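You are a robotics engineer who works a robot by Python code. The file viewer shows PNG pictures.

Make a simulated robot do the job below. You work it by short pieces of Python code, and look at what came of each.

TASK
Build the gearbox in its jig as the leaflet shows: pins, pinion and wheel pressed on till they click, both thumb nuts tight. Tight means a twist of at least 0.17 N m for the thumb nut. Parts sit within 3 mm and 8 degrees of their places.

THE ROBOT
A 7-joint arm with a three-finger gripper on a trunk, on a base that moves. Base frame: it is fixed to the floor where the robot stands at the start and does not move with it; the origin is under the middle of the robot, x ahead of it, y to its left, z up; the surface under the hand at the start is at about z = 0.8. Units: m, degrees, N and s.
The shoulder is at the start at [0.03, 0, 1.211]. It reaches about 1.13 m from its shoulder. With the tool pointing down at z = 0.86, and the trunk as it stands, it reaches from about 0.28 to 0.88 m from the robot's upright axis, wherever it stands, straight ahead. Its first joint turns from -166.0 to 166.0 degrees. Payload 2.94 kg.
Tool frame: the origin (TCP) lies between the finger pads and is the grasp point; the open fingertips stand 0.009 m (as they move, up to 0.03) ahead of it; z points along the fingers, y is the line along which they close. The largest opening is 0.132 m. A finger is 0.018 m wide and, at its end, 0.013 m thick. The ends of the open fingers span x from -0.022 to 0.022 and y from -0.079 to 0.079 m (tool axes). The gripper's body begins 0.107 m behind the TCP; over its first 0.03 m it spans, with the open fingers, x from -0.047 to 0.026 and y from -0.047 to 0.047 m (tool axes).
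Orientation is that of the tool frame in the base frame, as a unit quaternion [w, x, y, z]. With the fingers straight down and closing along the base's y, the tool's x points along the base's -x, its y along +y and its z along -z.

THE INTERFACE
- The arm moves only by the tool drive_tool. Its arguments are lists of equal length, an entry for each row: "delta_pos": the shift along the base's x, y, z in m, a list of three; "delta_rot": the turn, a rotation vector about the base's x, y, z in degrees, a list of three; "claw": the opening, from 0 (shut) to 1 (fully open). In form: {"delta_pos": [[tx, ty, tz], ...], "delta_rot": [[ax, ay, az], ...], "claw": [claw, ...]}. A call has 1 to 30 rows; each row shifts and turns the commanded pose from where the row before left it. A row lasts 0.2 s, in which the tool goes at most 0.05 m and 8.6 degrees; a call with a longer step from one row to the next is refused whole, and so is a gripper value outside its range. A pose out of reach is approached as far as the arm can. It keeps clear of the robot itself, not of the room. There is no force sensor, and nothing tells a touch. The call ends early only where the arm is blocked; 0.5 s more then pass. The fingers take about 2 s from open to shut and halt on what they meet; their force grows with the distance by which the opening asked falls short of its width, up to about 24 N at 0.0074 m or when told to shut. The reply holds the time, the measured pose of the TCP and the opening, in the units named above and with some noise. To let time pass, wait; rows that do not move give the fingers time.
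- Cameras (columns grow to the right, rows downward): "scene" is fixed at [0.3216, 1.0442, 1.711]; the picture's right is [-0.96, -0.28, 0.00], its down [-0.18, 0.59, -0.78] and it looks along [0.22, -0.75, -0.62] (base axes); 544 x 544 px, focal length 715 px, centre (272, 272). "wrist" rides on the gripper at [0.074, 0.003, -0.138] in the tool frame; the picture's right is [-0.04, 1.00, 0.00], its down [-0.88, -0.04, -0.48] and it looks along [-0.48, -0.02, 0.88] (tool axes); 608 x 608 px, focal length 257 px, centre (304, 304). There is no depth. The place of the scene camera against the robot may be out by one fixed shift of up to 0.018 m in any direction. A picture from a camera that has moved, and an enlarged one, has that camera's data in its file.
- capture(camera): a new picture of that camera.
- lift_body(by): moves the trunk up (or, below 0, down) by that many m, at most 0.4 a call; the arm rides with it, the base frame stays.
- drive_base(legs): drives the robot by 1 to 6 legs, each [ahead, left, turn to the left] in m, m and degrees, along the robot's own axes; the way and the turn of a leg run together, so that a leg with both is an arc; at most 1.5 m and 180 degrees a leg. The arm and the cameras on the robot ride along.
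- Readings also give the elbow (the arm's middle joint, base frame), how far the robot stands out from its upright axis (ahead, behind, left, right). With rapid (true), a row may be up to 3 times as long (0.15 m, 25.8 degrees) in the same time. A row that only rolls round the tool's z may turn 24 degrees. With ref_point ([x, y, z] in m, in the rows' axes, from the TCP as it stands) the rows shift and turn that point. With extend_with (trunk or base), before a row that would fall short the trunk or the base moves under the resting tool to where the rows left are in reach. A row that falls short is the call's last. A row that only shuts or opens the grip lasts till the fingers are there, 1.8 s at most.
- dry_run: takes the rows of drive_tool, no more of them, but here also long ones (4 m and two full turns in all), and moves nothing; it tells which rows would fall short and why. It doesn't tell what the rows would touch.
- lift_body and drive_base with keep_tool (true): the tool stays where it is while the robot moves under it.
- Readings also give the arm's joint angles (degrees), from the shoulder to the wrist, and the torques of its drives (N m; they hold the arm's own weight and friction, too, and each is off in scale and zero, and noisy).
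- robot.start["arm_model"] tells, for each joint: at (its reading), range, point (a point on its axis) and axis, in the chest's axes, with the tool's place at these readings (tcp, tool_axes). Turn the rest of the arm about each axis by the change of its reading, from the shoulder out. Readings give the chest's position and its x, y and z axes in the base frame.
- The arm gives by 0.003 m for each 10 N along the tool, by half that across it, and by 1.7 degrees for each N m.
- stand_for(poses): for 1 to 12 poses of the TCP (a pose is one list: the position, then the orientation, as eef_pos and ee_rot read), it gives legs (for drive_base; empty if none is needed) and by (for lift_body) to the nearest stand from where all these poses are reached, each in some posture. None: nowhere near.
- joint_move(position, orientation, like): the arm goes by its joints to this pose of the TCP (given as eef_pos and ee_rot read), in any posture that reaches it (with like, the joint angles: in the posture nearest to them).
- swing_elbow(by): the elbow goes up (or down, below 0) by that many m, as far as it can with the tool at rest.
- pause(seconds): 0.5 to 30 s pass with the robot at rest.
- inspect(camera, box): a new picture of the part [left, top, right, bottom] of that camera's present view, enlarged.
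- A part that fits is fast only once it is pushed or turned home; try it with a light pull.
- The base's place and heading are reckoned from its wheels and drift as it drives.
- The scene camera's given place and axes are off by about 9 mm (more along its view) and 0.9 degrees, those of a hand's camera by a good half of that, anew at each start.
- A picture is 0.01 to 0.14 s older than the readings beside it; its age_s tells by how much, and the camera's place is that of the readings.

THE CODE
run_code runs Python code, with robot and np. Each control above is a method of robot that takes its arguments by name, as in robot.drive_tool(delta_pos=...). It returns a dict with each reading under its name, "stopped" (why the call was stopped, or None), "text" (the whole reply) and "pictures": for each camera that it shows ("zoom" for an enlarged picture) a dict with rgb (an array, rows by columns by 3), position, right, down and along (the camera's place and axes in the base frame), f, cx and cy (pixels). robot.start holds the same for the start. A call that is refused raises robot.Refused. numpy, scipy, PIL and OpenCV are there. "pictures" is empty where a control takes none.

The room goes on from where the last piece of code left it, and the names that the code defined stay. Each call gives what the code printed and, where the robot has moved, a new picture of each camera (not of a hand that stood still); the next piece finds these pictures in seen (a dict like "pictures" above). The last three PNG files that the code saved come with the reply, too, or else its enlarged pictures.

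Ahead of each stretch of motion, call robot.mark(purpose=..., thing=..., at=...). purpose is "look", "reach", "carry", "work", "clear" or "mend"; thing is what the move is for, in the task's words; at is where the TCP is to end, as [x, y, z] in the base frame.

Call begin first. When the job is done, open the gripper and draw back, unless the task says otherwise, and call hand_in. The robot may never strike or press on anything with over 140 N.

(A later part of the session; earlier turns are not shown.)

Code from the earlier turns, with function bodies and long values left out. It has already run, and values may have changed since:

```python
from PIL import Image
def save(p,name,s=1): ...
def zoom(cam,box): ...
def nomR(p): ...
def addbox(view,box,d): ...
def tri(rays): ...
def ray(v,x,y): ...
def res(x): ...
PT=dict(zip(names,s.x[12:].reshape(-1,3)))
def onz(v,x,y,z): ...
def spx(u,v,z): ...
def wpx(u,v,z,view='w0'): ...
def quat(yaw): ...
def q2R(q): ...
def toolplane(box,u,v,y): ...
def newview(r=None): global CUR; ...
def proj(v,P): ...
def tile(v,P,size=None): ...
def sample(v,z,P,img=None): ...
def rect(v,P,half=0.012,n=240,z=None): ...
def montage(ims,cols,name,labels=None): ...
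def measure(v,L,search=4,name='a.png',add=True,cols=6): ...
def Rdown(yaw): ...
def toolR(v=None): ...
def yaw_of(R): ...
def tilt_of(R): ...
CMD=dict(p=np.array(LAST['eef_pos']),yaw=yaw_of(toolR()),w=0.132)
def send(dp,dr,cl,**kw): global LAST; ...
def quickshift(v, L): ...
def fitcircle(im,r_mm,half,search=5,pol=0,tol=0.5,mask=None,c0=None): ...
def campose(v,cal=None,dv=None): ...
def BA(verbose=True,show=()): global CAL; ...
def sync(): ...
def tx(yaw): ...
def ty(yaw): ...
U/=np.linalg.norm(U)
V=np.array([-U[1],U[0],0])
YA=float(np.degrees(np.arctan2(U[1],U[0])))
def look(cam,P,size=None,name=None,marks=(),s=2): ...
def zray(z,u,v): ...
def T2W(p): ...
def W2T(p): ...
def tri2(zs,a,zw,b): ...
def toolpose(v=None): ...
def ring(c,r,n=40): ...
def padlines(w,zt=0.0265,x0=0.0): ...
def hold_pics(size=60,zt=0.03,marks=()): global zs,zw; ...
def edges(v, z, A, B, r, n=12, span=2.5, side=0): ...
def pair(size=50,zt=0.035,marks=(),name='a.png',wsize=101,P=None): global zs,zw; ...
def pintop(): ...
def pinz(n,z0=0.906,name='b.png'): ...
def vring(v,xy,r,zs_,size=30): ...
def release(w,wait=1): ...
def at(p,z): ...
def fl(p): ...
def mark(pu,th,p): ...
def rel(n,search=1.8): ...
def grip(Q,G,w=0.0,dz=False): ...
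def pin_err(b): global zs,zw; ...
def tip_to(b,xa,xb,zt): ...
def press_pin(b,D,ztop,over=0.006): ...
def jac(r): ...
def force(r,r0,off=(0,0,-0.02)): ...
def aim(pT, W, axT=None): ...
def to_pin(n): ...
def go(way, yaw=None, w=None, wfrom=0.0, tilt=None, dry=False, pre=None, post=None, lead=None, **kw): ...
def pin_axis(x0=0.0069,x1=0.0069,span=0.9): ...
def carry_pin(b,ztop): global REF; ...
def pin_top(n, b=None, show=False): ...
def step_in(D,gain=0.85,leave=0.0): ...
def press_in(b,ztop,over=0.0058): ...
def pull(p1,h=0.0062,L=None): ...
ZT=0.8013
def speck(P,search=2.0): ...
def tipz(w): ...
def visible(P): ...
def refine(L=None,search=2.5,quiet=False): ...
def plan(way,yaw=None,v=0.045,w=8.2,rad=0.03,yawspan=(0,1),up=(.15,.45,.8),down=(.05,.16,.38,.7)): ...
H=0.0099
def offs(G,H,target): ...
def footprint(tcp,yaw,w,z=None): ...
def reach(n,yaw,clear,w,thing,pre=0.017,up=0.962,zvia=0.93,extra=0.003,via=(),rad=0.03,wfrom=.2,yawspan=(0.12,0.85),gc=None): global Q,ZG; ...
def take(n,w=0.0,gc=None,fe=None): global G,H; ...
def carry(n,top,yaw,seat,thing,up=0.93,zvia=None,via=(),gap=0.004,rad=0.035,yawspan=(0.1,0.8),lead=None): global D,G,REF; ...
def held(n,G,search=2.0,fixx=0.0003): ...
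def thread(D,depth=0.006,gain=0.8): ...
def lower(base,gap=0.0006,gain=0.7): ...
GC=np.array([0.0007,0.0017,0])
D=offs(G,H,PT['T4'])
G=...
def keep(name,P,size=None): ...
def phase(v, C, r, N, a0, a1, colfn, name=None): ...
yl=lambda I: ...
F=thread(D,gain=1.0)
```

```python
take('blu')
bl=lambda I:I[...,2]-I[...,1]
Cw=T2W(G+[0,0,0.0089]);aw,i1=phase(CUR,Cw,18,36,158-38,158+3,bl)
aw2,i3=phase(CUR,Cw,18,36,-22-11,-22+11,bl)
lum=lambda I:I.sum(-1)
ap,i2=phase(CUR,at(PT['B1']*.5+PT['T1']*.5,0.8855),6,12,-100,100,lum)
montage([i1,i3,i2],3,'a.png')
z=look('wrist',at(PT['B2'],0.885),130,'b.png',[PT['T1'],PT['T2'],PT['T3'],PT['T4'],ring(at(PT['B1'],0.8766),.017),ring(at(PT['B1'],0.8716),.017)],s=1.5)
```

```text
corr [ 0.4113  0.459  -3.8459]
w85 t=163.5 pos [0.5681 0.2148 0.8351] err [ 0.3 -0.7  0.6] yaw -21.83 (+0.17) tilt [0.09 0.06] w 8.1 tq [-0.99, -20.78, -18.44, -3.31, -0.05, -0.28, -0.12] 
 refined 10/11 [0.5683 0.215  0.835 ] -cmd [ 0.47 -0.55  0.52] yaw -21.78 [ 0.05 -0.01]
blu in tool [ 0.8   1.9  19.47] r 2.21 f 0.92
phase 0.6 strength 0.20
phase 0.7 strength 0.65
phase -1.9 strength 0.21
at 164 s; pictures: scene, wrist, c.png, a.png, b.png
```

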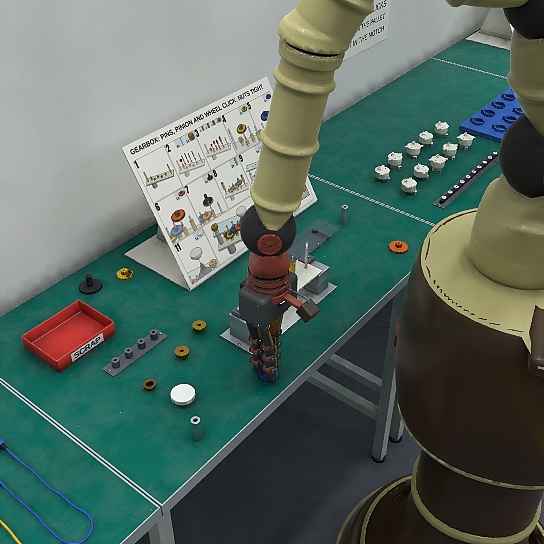

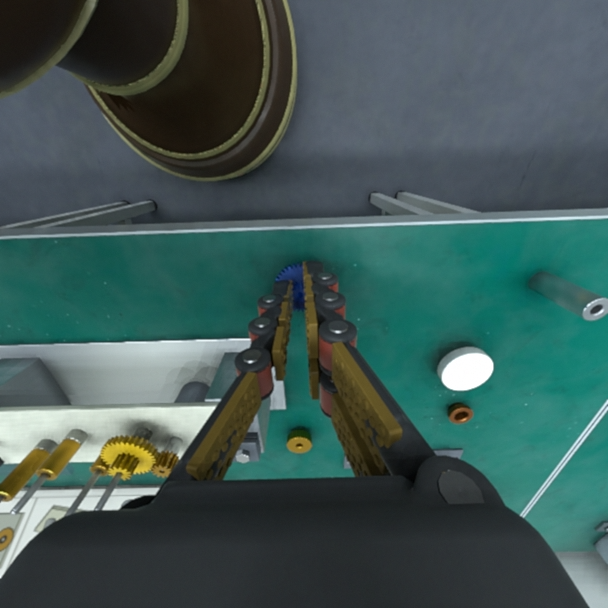

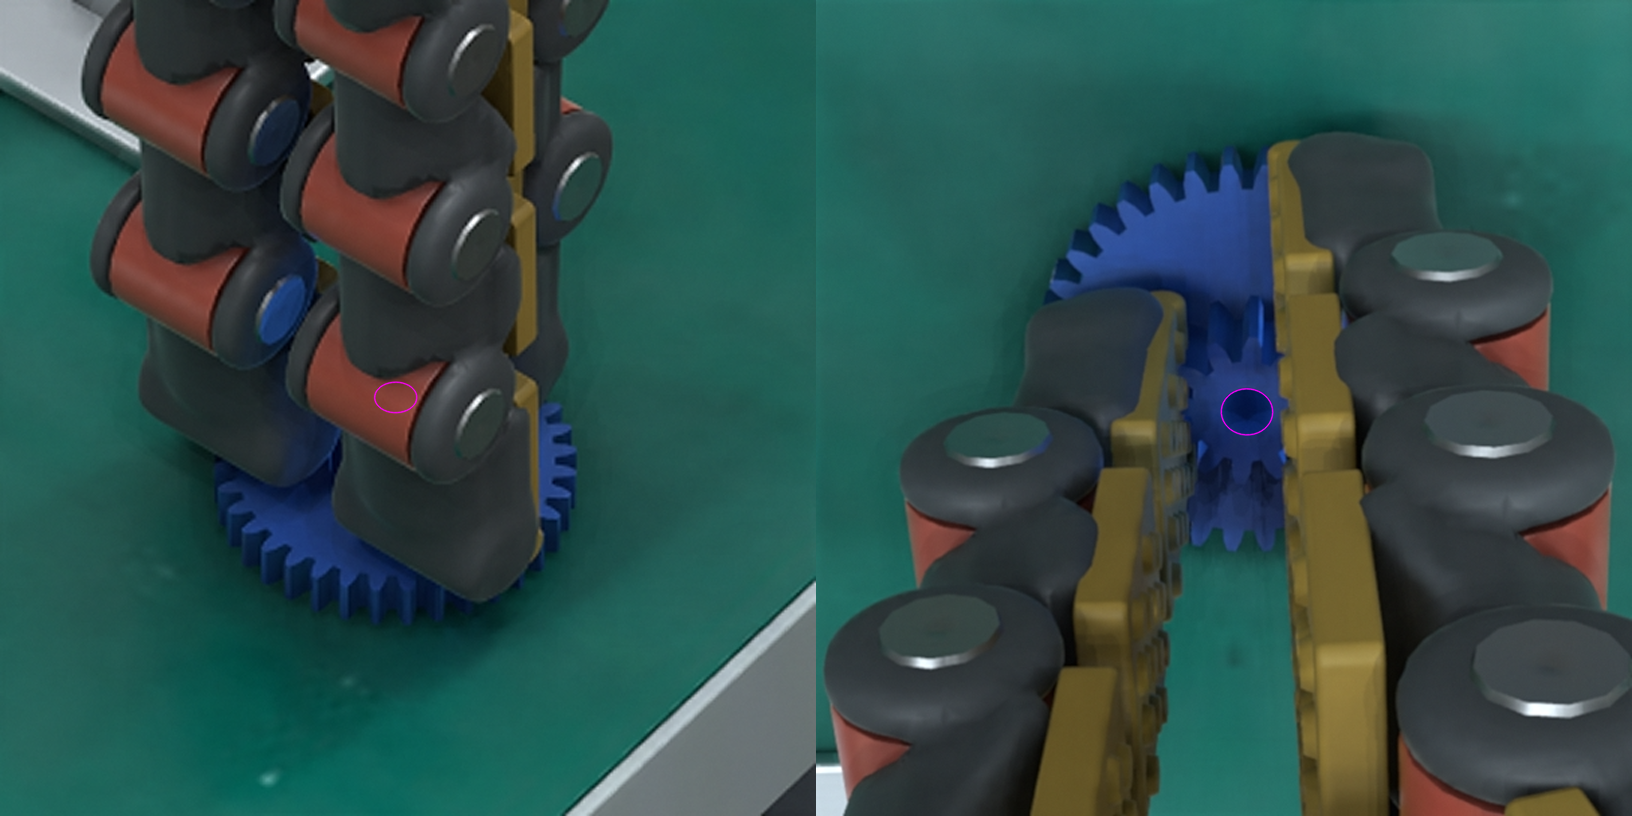

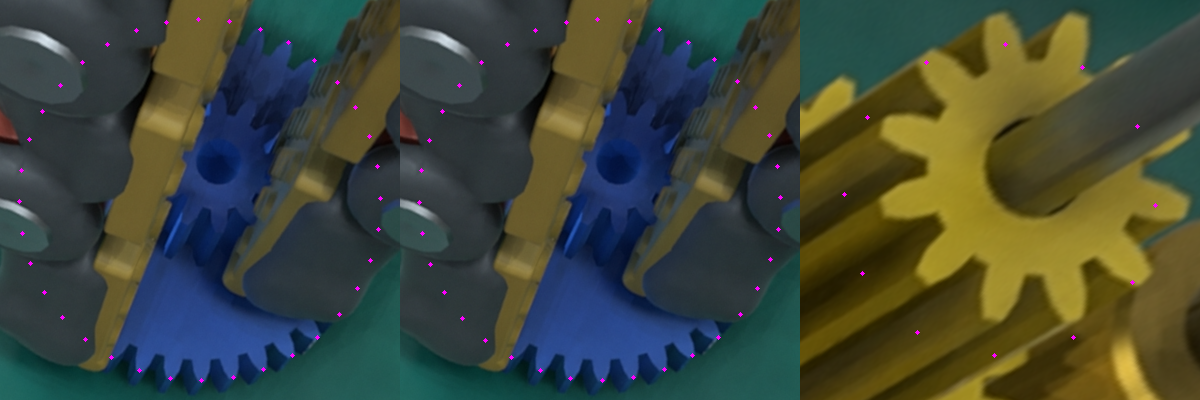

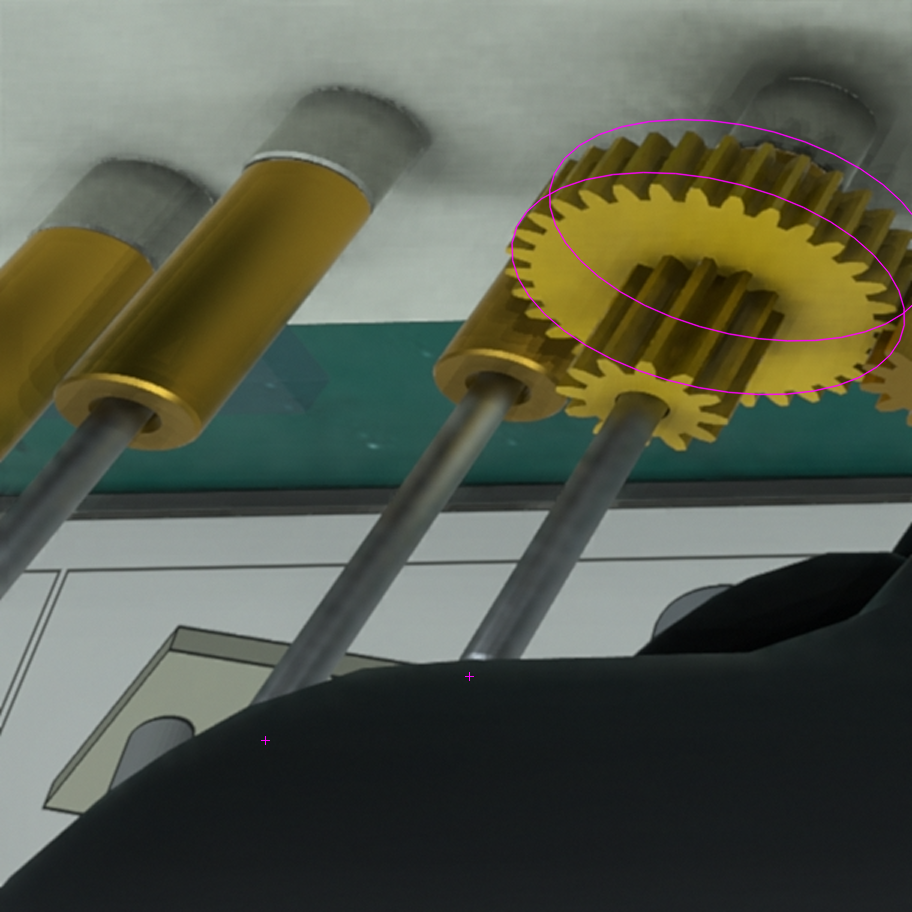

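```python
carry('blu',PT['T2'],-109.0,0.8788,'blue gear',up=0.955,yawspan=(0.08,0.85))
```

```text
w86 t=167.4 pos [0.5995 0.0576 0.9455] err [-0.3 -0.8  2. ] yaw -108.84 (+0.16) tilt [-0.2  -0.06] w 8.1 tq [-1.33, -18.2, -19.25, -5.76, -0.01, -0.37, -0.18] 
 refined 16/17 [0.5989 0.0579 0.9449] -cmd [-0.98 -0.43  1.41] yaw -108.87 [-0.23 -0.08]
blu in tool [ 0.8   1.89 19.49] r 2.24 f 1.00
to target [ 0.96  0.5  -5.4 ]
at 167 s; pictures: scene, wrist, a.png
```

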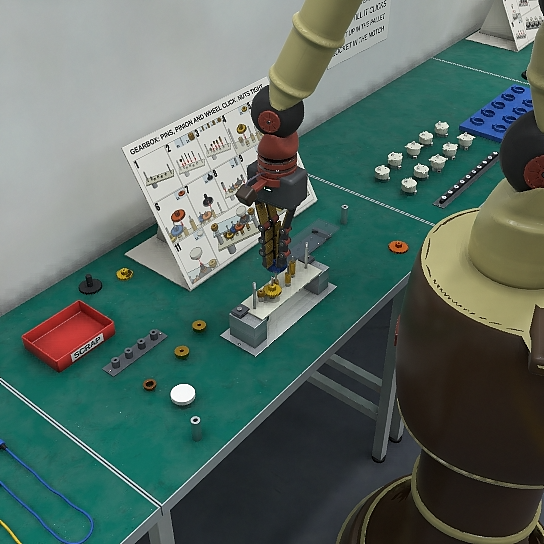

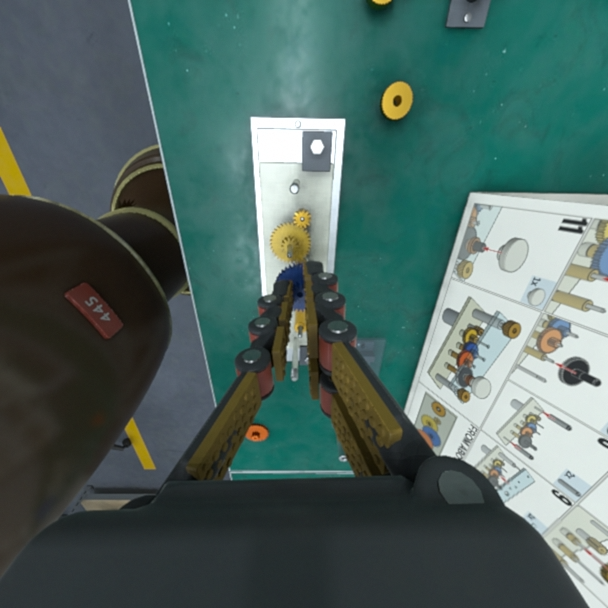

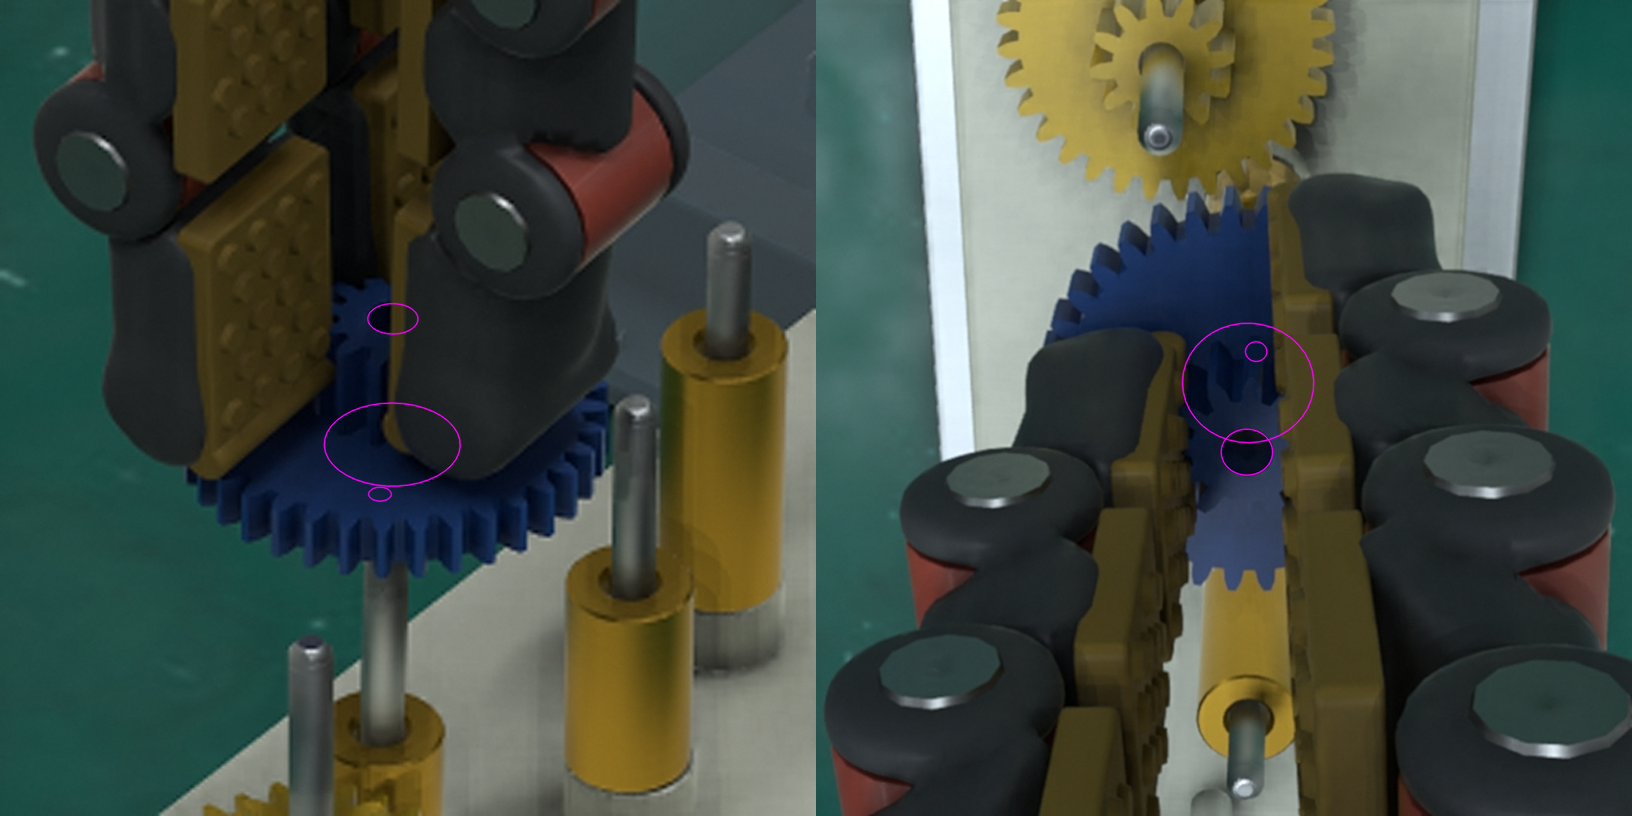

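```python
keep('SA',PT['SA'],101);X,ims=pin_top('T1')
z=look('scene',at(PT['B1'],0.88),40,'b.png',[ring(at(PT['B1'],0.8766),.017),ring(at(PT['B1'],0.8716),.017),ring(at(PT['B1'],0.8855),.007)],s=1.5)
F=thread(D,gain=0.85);offs(G,H,PT['T2'])
if abs(F[2])<2.5 and np.hypot(F[0],F[1])<2.5: lower(at(PT['B2']*.7+PT['T2']*.3,0.8788),gap=0.0003)
pair(50,zt=.03)
```

```text
T1 [0.6015 0.081  0.9064] lean [ 0.51 -1.34] r 1.14 1.23
w87 t=168.7 pos [0.5997 0.0566 0.9333] err [-1.  -2.2  1.2] yaw -108.88 (+0.12) tilt [-0.11 -0.02] w 8.1 tq [-0.76, -18.69, -18.95, -5.57, 0.01, -0.35, -0.15] 
 refined 15/17 [0.5994 0.0577 0.9328] -cmd [-1.23 -1.08  0.72] yaw -108.84 [-0.19 -0.07]
F [ 0.2  0.7 -0.1]
to target [0.4  0.71 6.69]
w88 t=169.9 pos [0.6018 0.0579 0.914 ] err [ 0.9 -1.3  2.2] yaw -108.85 (+0.15) tilt [-0.22 -0.03] w 8.1 tq [-0.5, -17.84, -18.96, -5.04, -0.02, -0.36, -0.1] 
 refined 16/17 [0.5996 0.0584 0.9131] -cmd [-1.37 -0.86  1.33] yaw -108.83 [-0.16 -0.09]
F [0.3 1.2 1.1]
to target [ 0.26 -0.04 -0.91]
at 170 s; pictures: scene, wrist, b.png, a.png
```

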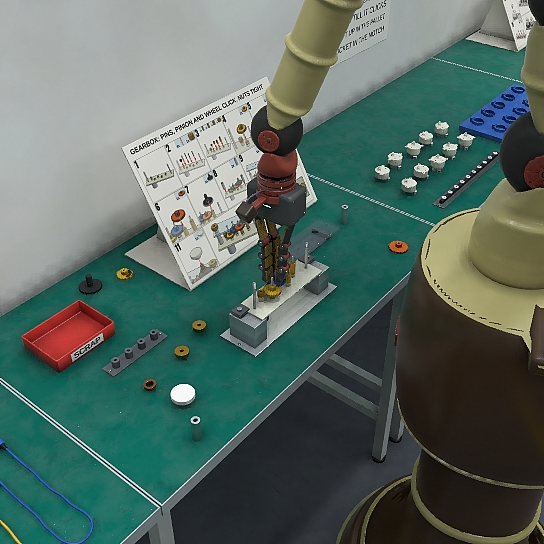

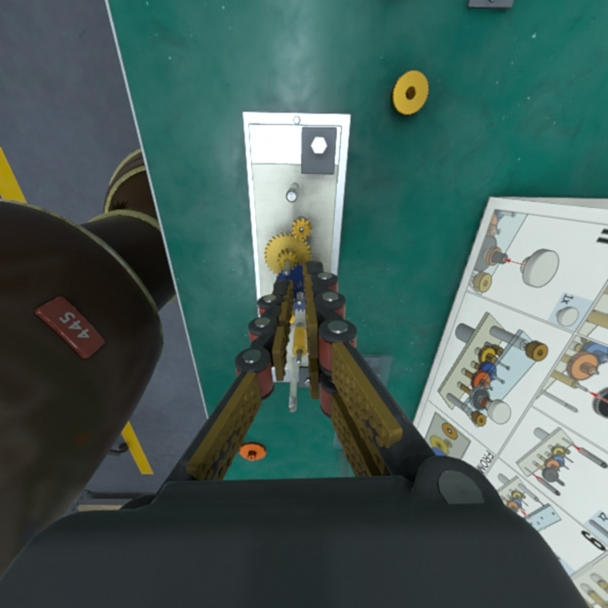

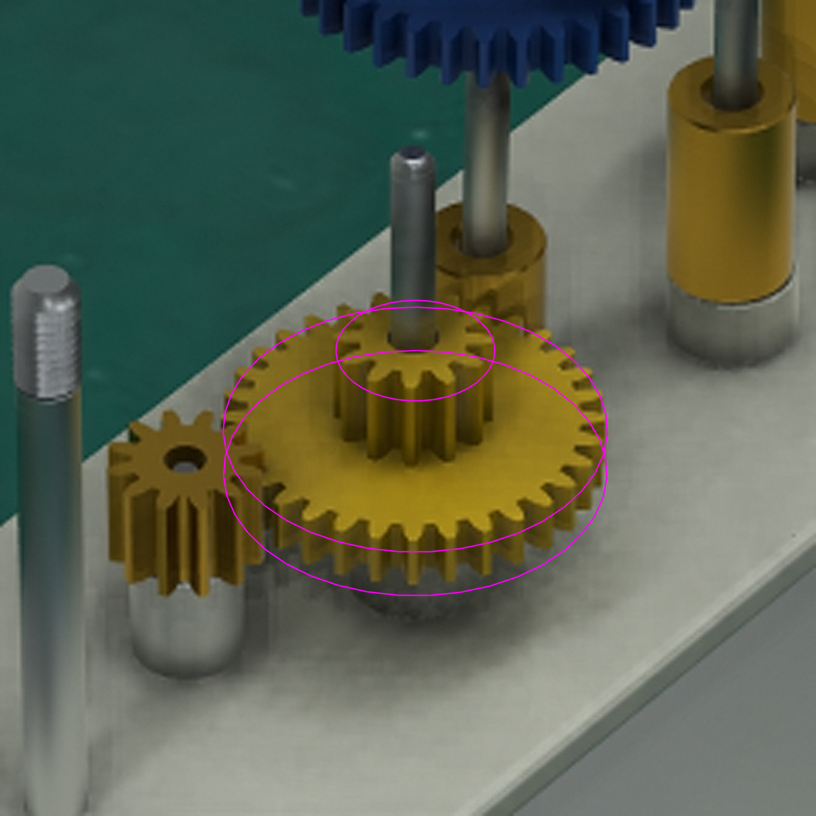

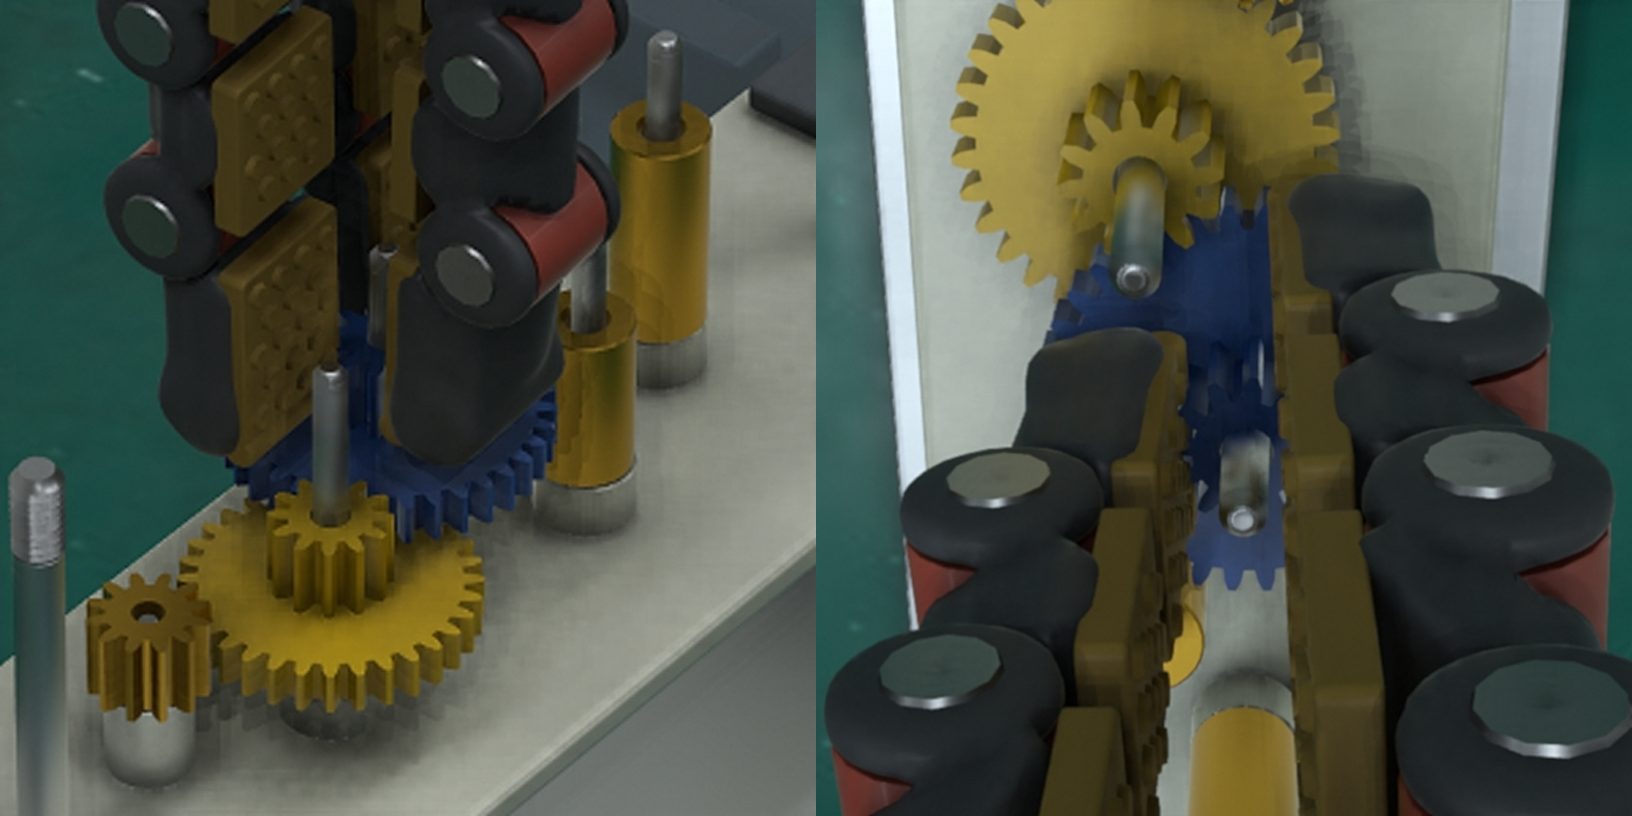

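```python
keep('SA',PT['SA'],101)
reach('ora',-22,0.0062,0.024,'orange gear',up=0.968,via=[np.array([0.51,-0.07,0.958])],zvia=0.895,extra=0.004)
z=look('scene',at(PT['B2'],0.885),70,'b.png',[],s=1.5)
```

```text
w89 t=175.5 pos [ 0.4107 -0.2181  0.8397] err [ 0.6 -2.   1.4] yaw -22.11 (-0.11) tilt [-0.13  0.18] w 23.6 tq [-1.73, -19.56, -17.92, -2.79, 0.06, -0.1, -0.08] 
 refined 16/17 [ 0.41   -0.2175  0.8392] -cmd [-0.13 -1.4   0.83] yaw -22.17 [-0.03  0.13]
ora in tool [ 1.08  3.23 23.99]
at 175 s; pictures: scene, wrist, a.png, b.png
```

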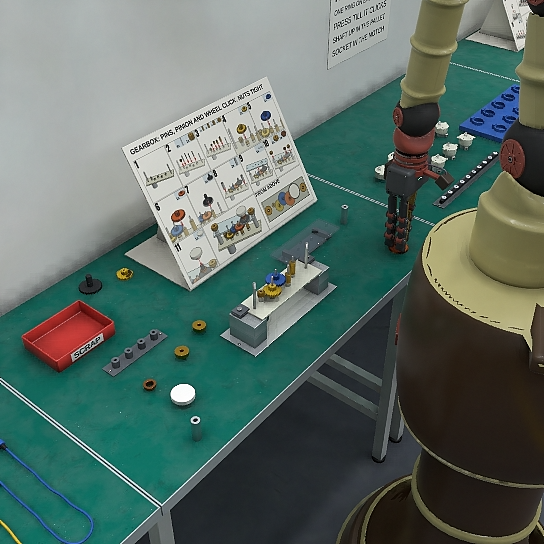

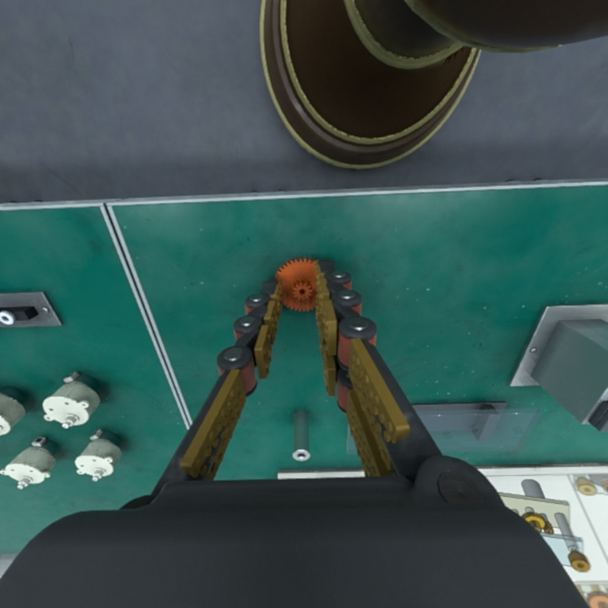

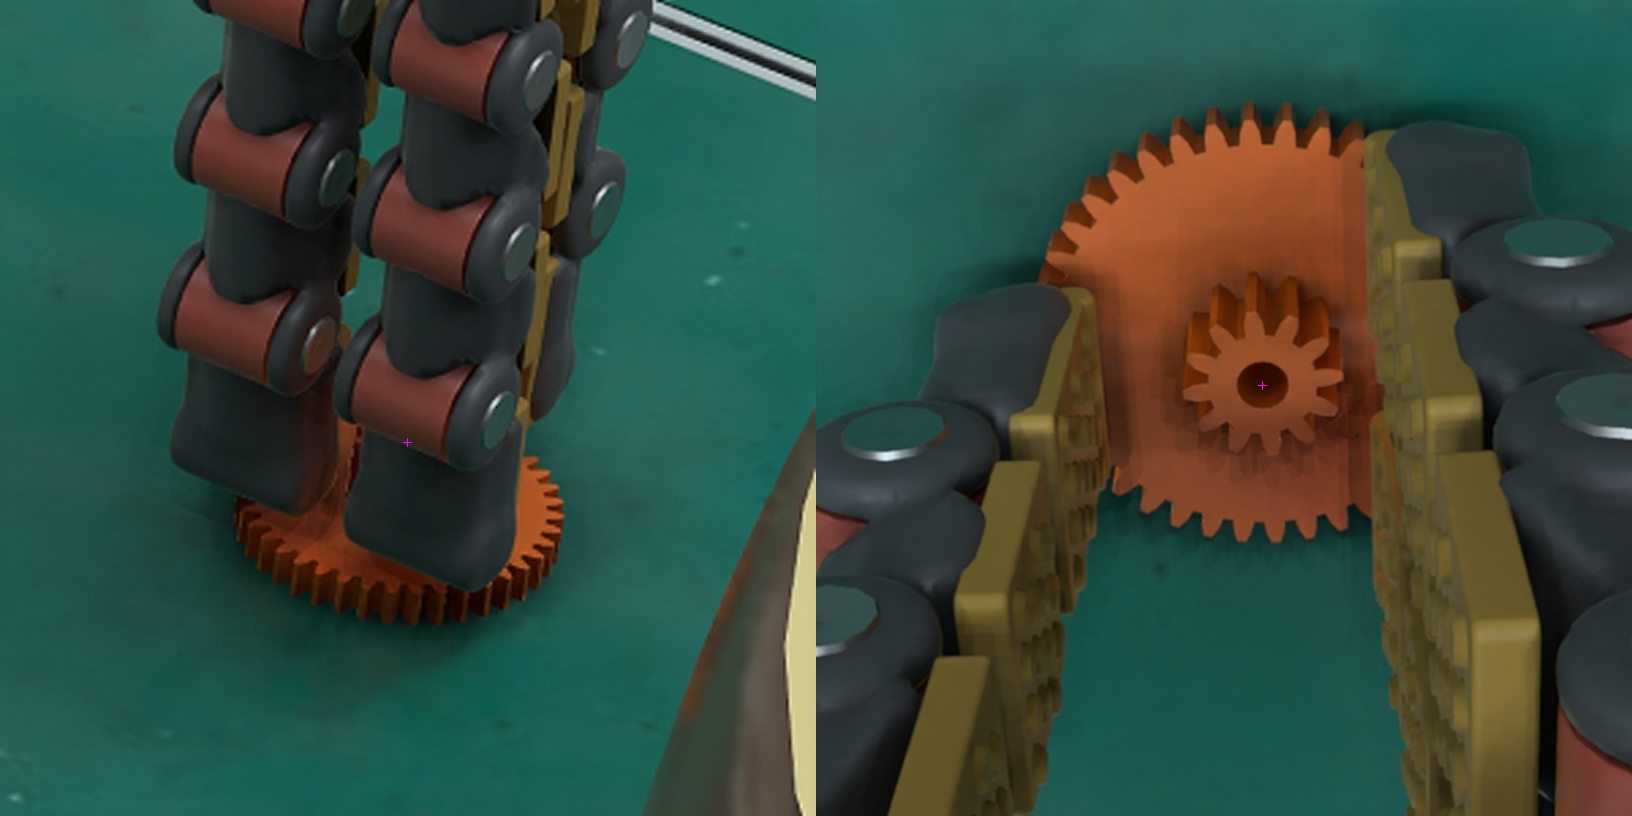

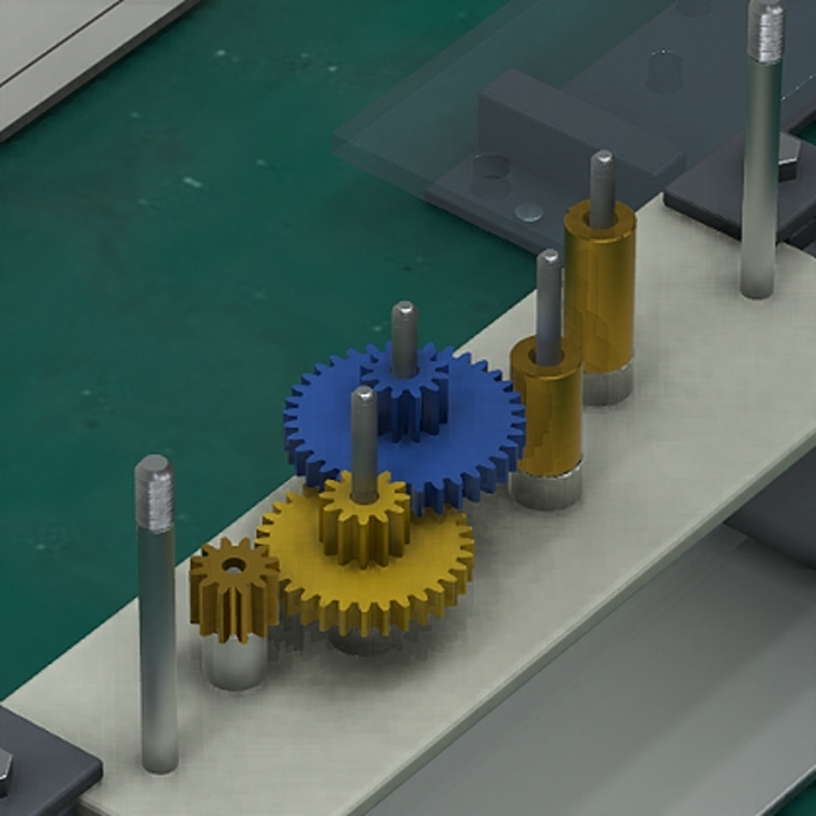

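```python
take('ora')
og=lambda I:I[...,0]-I[...,1]
Cw=T2W(G+[0,0,0.0089]);aw,i1=phase(CUR,Cw,20,40,158-38,158+3,og)
aw2,i3=phase(CUR,Cw,20,40,-22-10,-22+10,og)
ap,i2=phase('S',at(PT['T2'],0.8935),6,12,0,180,lum)
montage([i1,i3,i2],3,'a.png')
```

```text
corr [ 0.2107  1.5542 -4.8281]
w90 t=176.8 pos [ 0.4104 -0.2159  0.8347] err [ 0.1 -1.4  1.2] yaw -21.75 (+0.25) tilt [-0.04  0.23] w 8.5 tq [-1.11, -18.79, -17.36, -2.62, 0.04, -0.25, -0.17] 
 refined 14/14 [ 0.4108 -0.2163  0.835 ] -cmd [ 0.48 -1.81  1.55] yaw -21.69 [0.01 0.19]
ora in tool [ 0.8   1.84 19.16] r 2.25 f 1.00
phase 3.9 strength 0.18
phase -3.5 strength 0.69
phase 5.2 strength 0.63
at 177 s; pictures: scene, wrist, c.png, a.png
```

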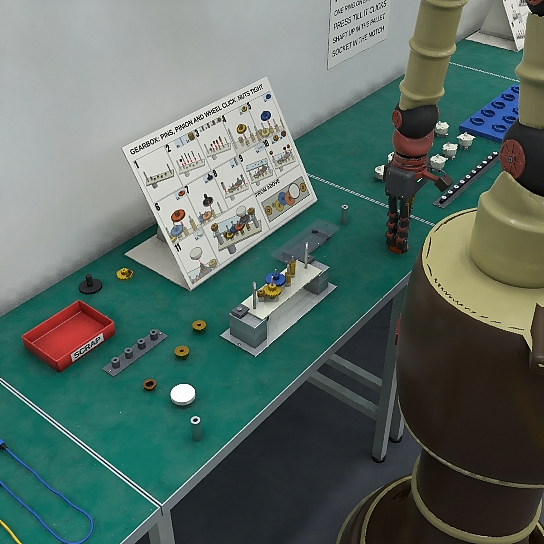

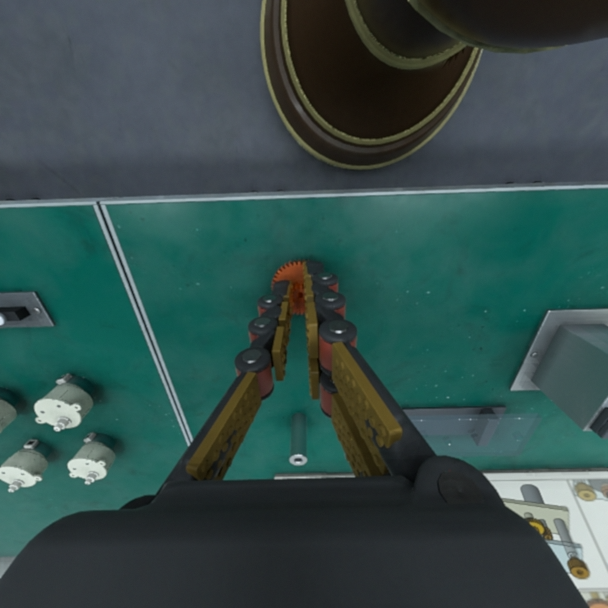

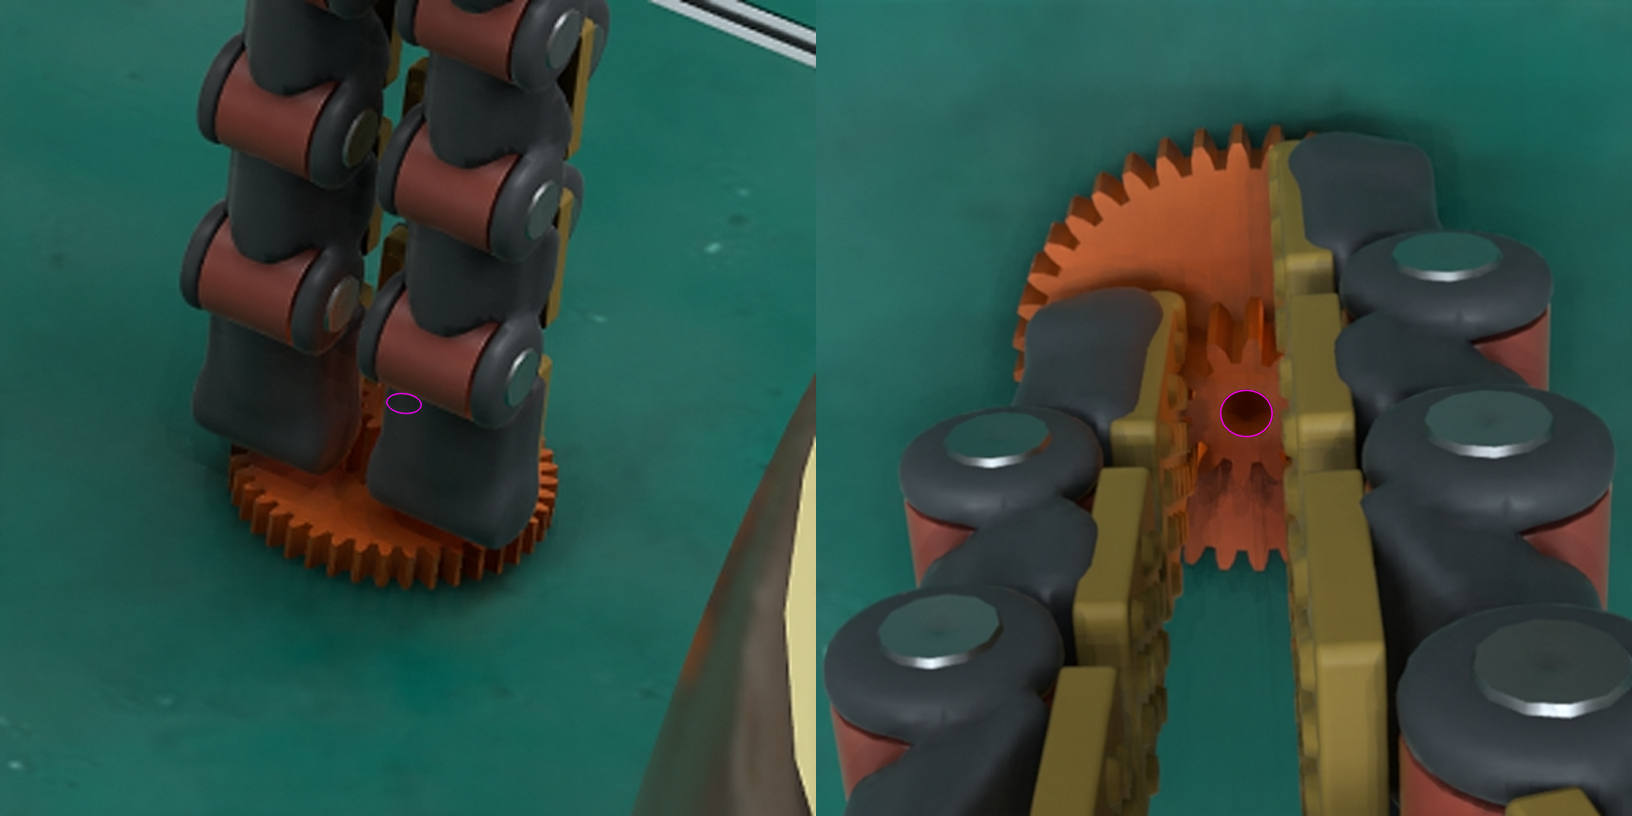

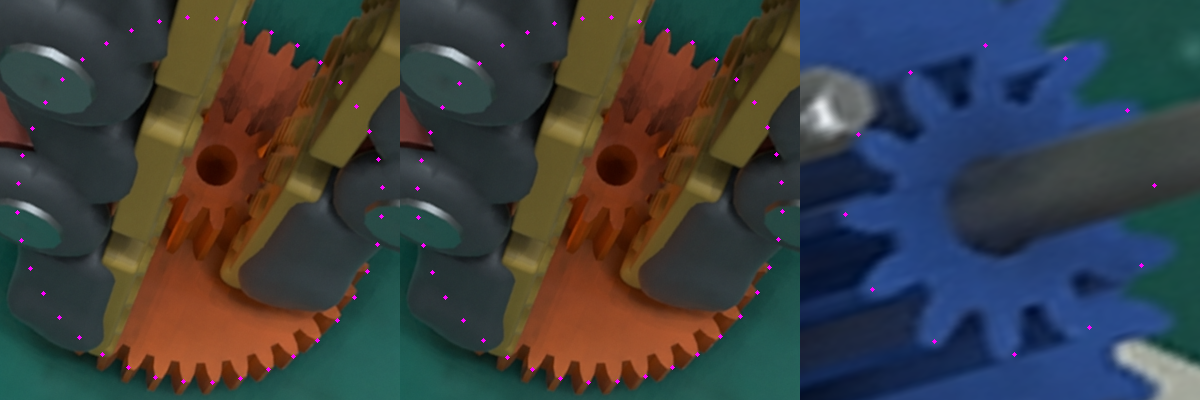

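```python
carry('ora',PT['T3'],71.1,0.8865,'orange gear',up=0.91,via=[np.array([0.49,-0.09,0.968])])
```

```text
w91 t=181.8 pos [0.5845 0.0389 0.9445] err [-0.2 -1.   1.4] yaw 71.04 (-0.06) tilt [-0.14  0.24] w 8.1 tq [-1.3, -16.64, -19.06, -5.88, -0.15, -0.09, -0.09] 
 refined 17/18 [0.5856 0.0409 0.9444] -cmd [0.93 0.99 1.24] yaw 71.03 [-0.15  0.21]
ora in tool [ 0.8   1.88 19.24] r 2.23 f 1.00
to target [-0.83 -0.95 -5.17]
at 182 s; pictures: scene, wrist, a.png
```

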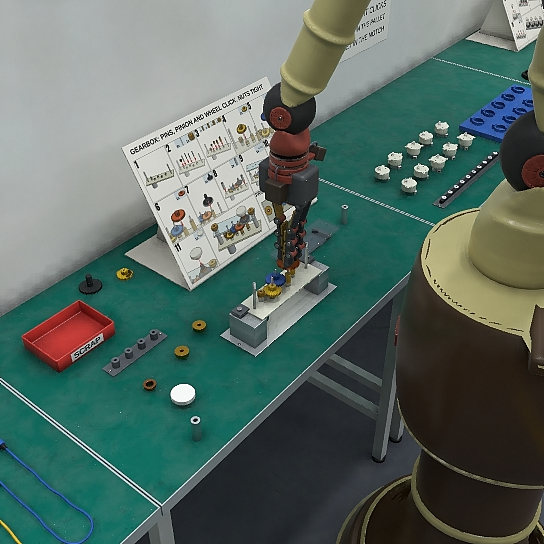

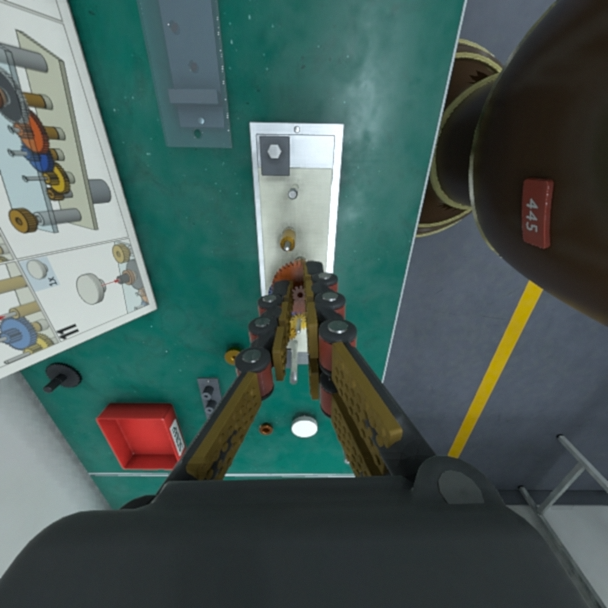

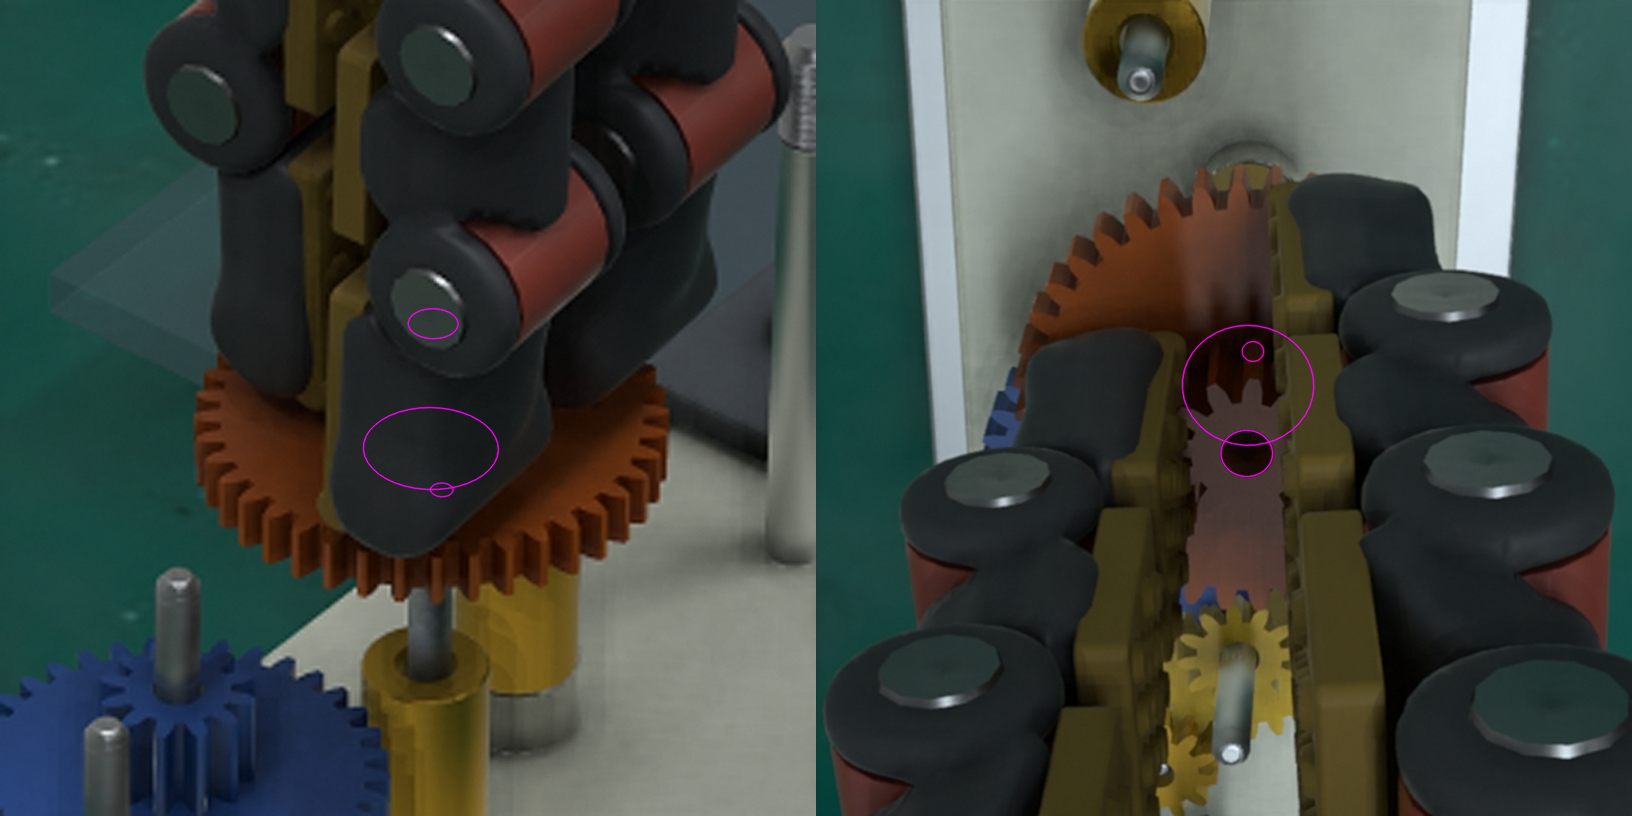

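```python
X,ims=pin_top('T4') if False else (None,None)
F=thread(D,gain=0.85);offs(G,H,PT['T3'])
if abs(F[2])<2.5 and np.hypot(F[0],F[1])<2.5: lower(at(PT['B3']*.5+PT['T3']*.5,0.8865),gap=0.0)
pair(50,zt=.03)
```

```text
w92 t=183.3 pos [0.5839 0.0379 0.932 ] err [-0.1 -1.2  0.1] yaw 71.04 (-0.06) tilt [-0.27  0.19] w 8.1 tq [-1.82, -17.23, -18.96, -5.58, -0.1, -0.21, -0.12] 
 refined 16/18 [0.5852 0.0386 0.9326] -cmd [ 1.25 -0.49  0.68] yaw 71.03 [-0.19  0.26]
F [-0.2 -0.9  0.2]
to target [-0.43  1.35  6.57]
w93 t=184.2 pos [0.5853 0.0377 0.9201] err [ 1.3 -2.5  1.2] yaw 71.04 (-0.06) tilt [-0.2   0.23] w 8.1 tq [-0.74, -18.09, -18.87, -4.95, -0.09, -0.15, -0.09] 
 refined 15/18 [0.5853 0.0399 0.9202] -cmd [ 1.34 -0.22  1.26] yaw 71.05 [-0.17  0.26]
F [ 0.5  0.5 -0.7]
to target [-0.09  0.16 -0.59]
at 184 s; pictures: scene, wrist, a.png
```

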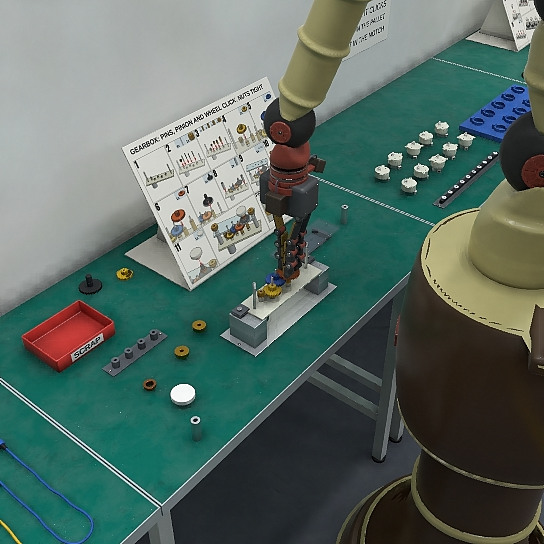

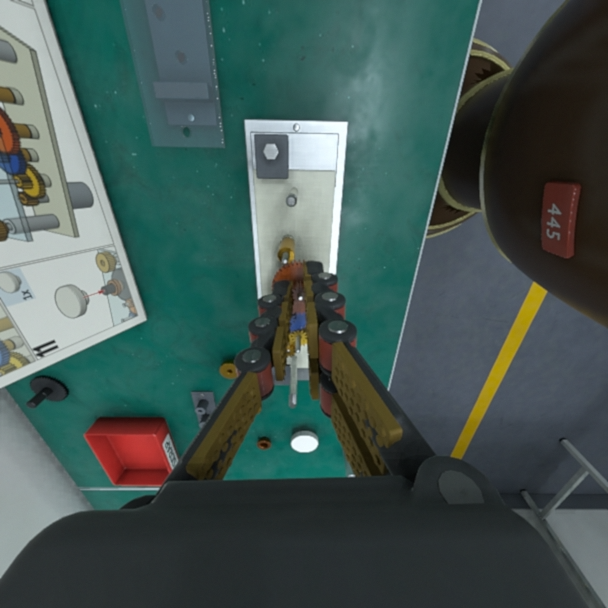

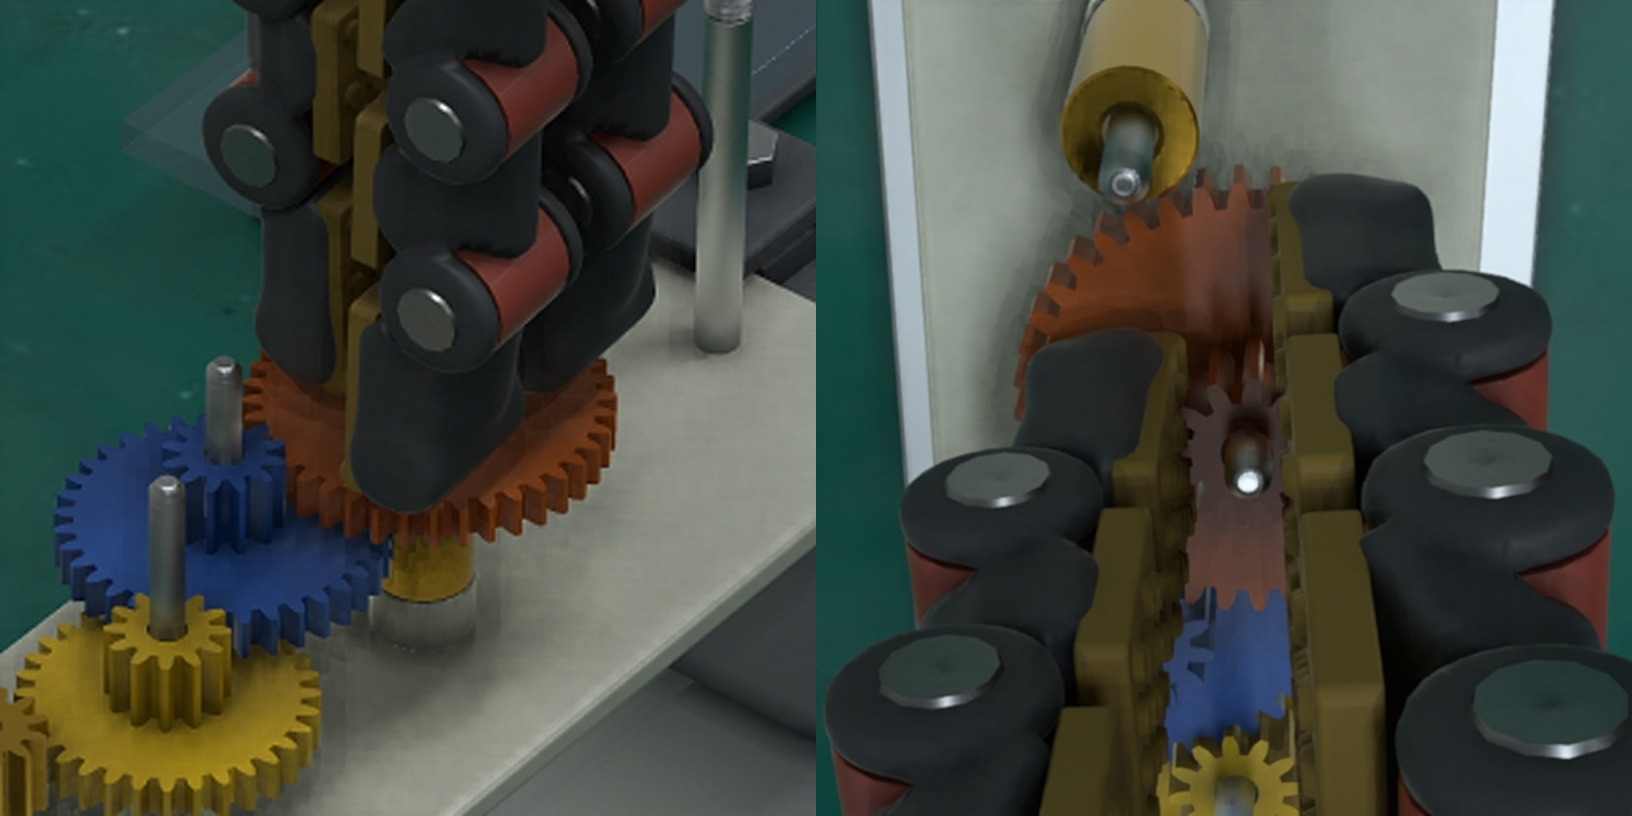

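```python
def uvp(u,v,z): return at(U*u+V*v,z)
b=PT['blk'];print(U@b,V@b)
line=np.array([uvp(u,0.93,ZT) for u in np.linspace(-.65,-.3,10)])
z1=look('scene',at(b,0.83),170,None,[line,ring(at(b,ZT),.023),ring(b,.006)],s=1.5)
def box(x0,x1,y0,y1,zz): return np.array([T2W([x,y,zz]) for x,y in [(x0,y0),(x1,y0),(x1,y1),(x0,y1),(x0,y0)]])
z2=look('scene',T2W([0,0,-.16]),170,None,[box(-.047,.026,-.047,.047,-.107),box(-.047,.026,-.047,.047,-.16),box(-.064,.026,-.064,.064,-.135)],s=1.5)
Image.fromarray(np.hstack([z1['im'],z2['im']])).save('a.png')
z=look('wrist',at(b,0.82),120,'b.png',[line,ring(at(b,ZT),.023),ring(b,.006)],s=1.5)
t=at(b-Rdown(-22)@GC,0.84)
go([at(CMD['p'],0.965),uvp(-.44,.66,.965),at(t,0.92),t],pre=0.017,w=0.026,wfrom=.2,rad=.05,yaw=-22,yawspan=(0.1,0.6),dry=True)
```

```text
-0.4531105980571154 0.8661128057889991
25 every row is in reach
at 184 s; pictures: scene, wrist, a.png, b.png
```

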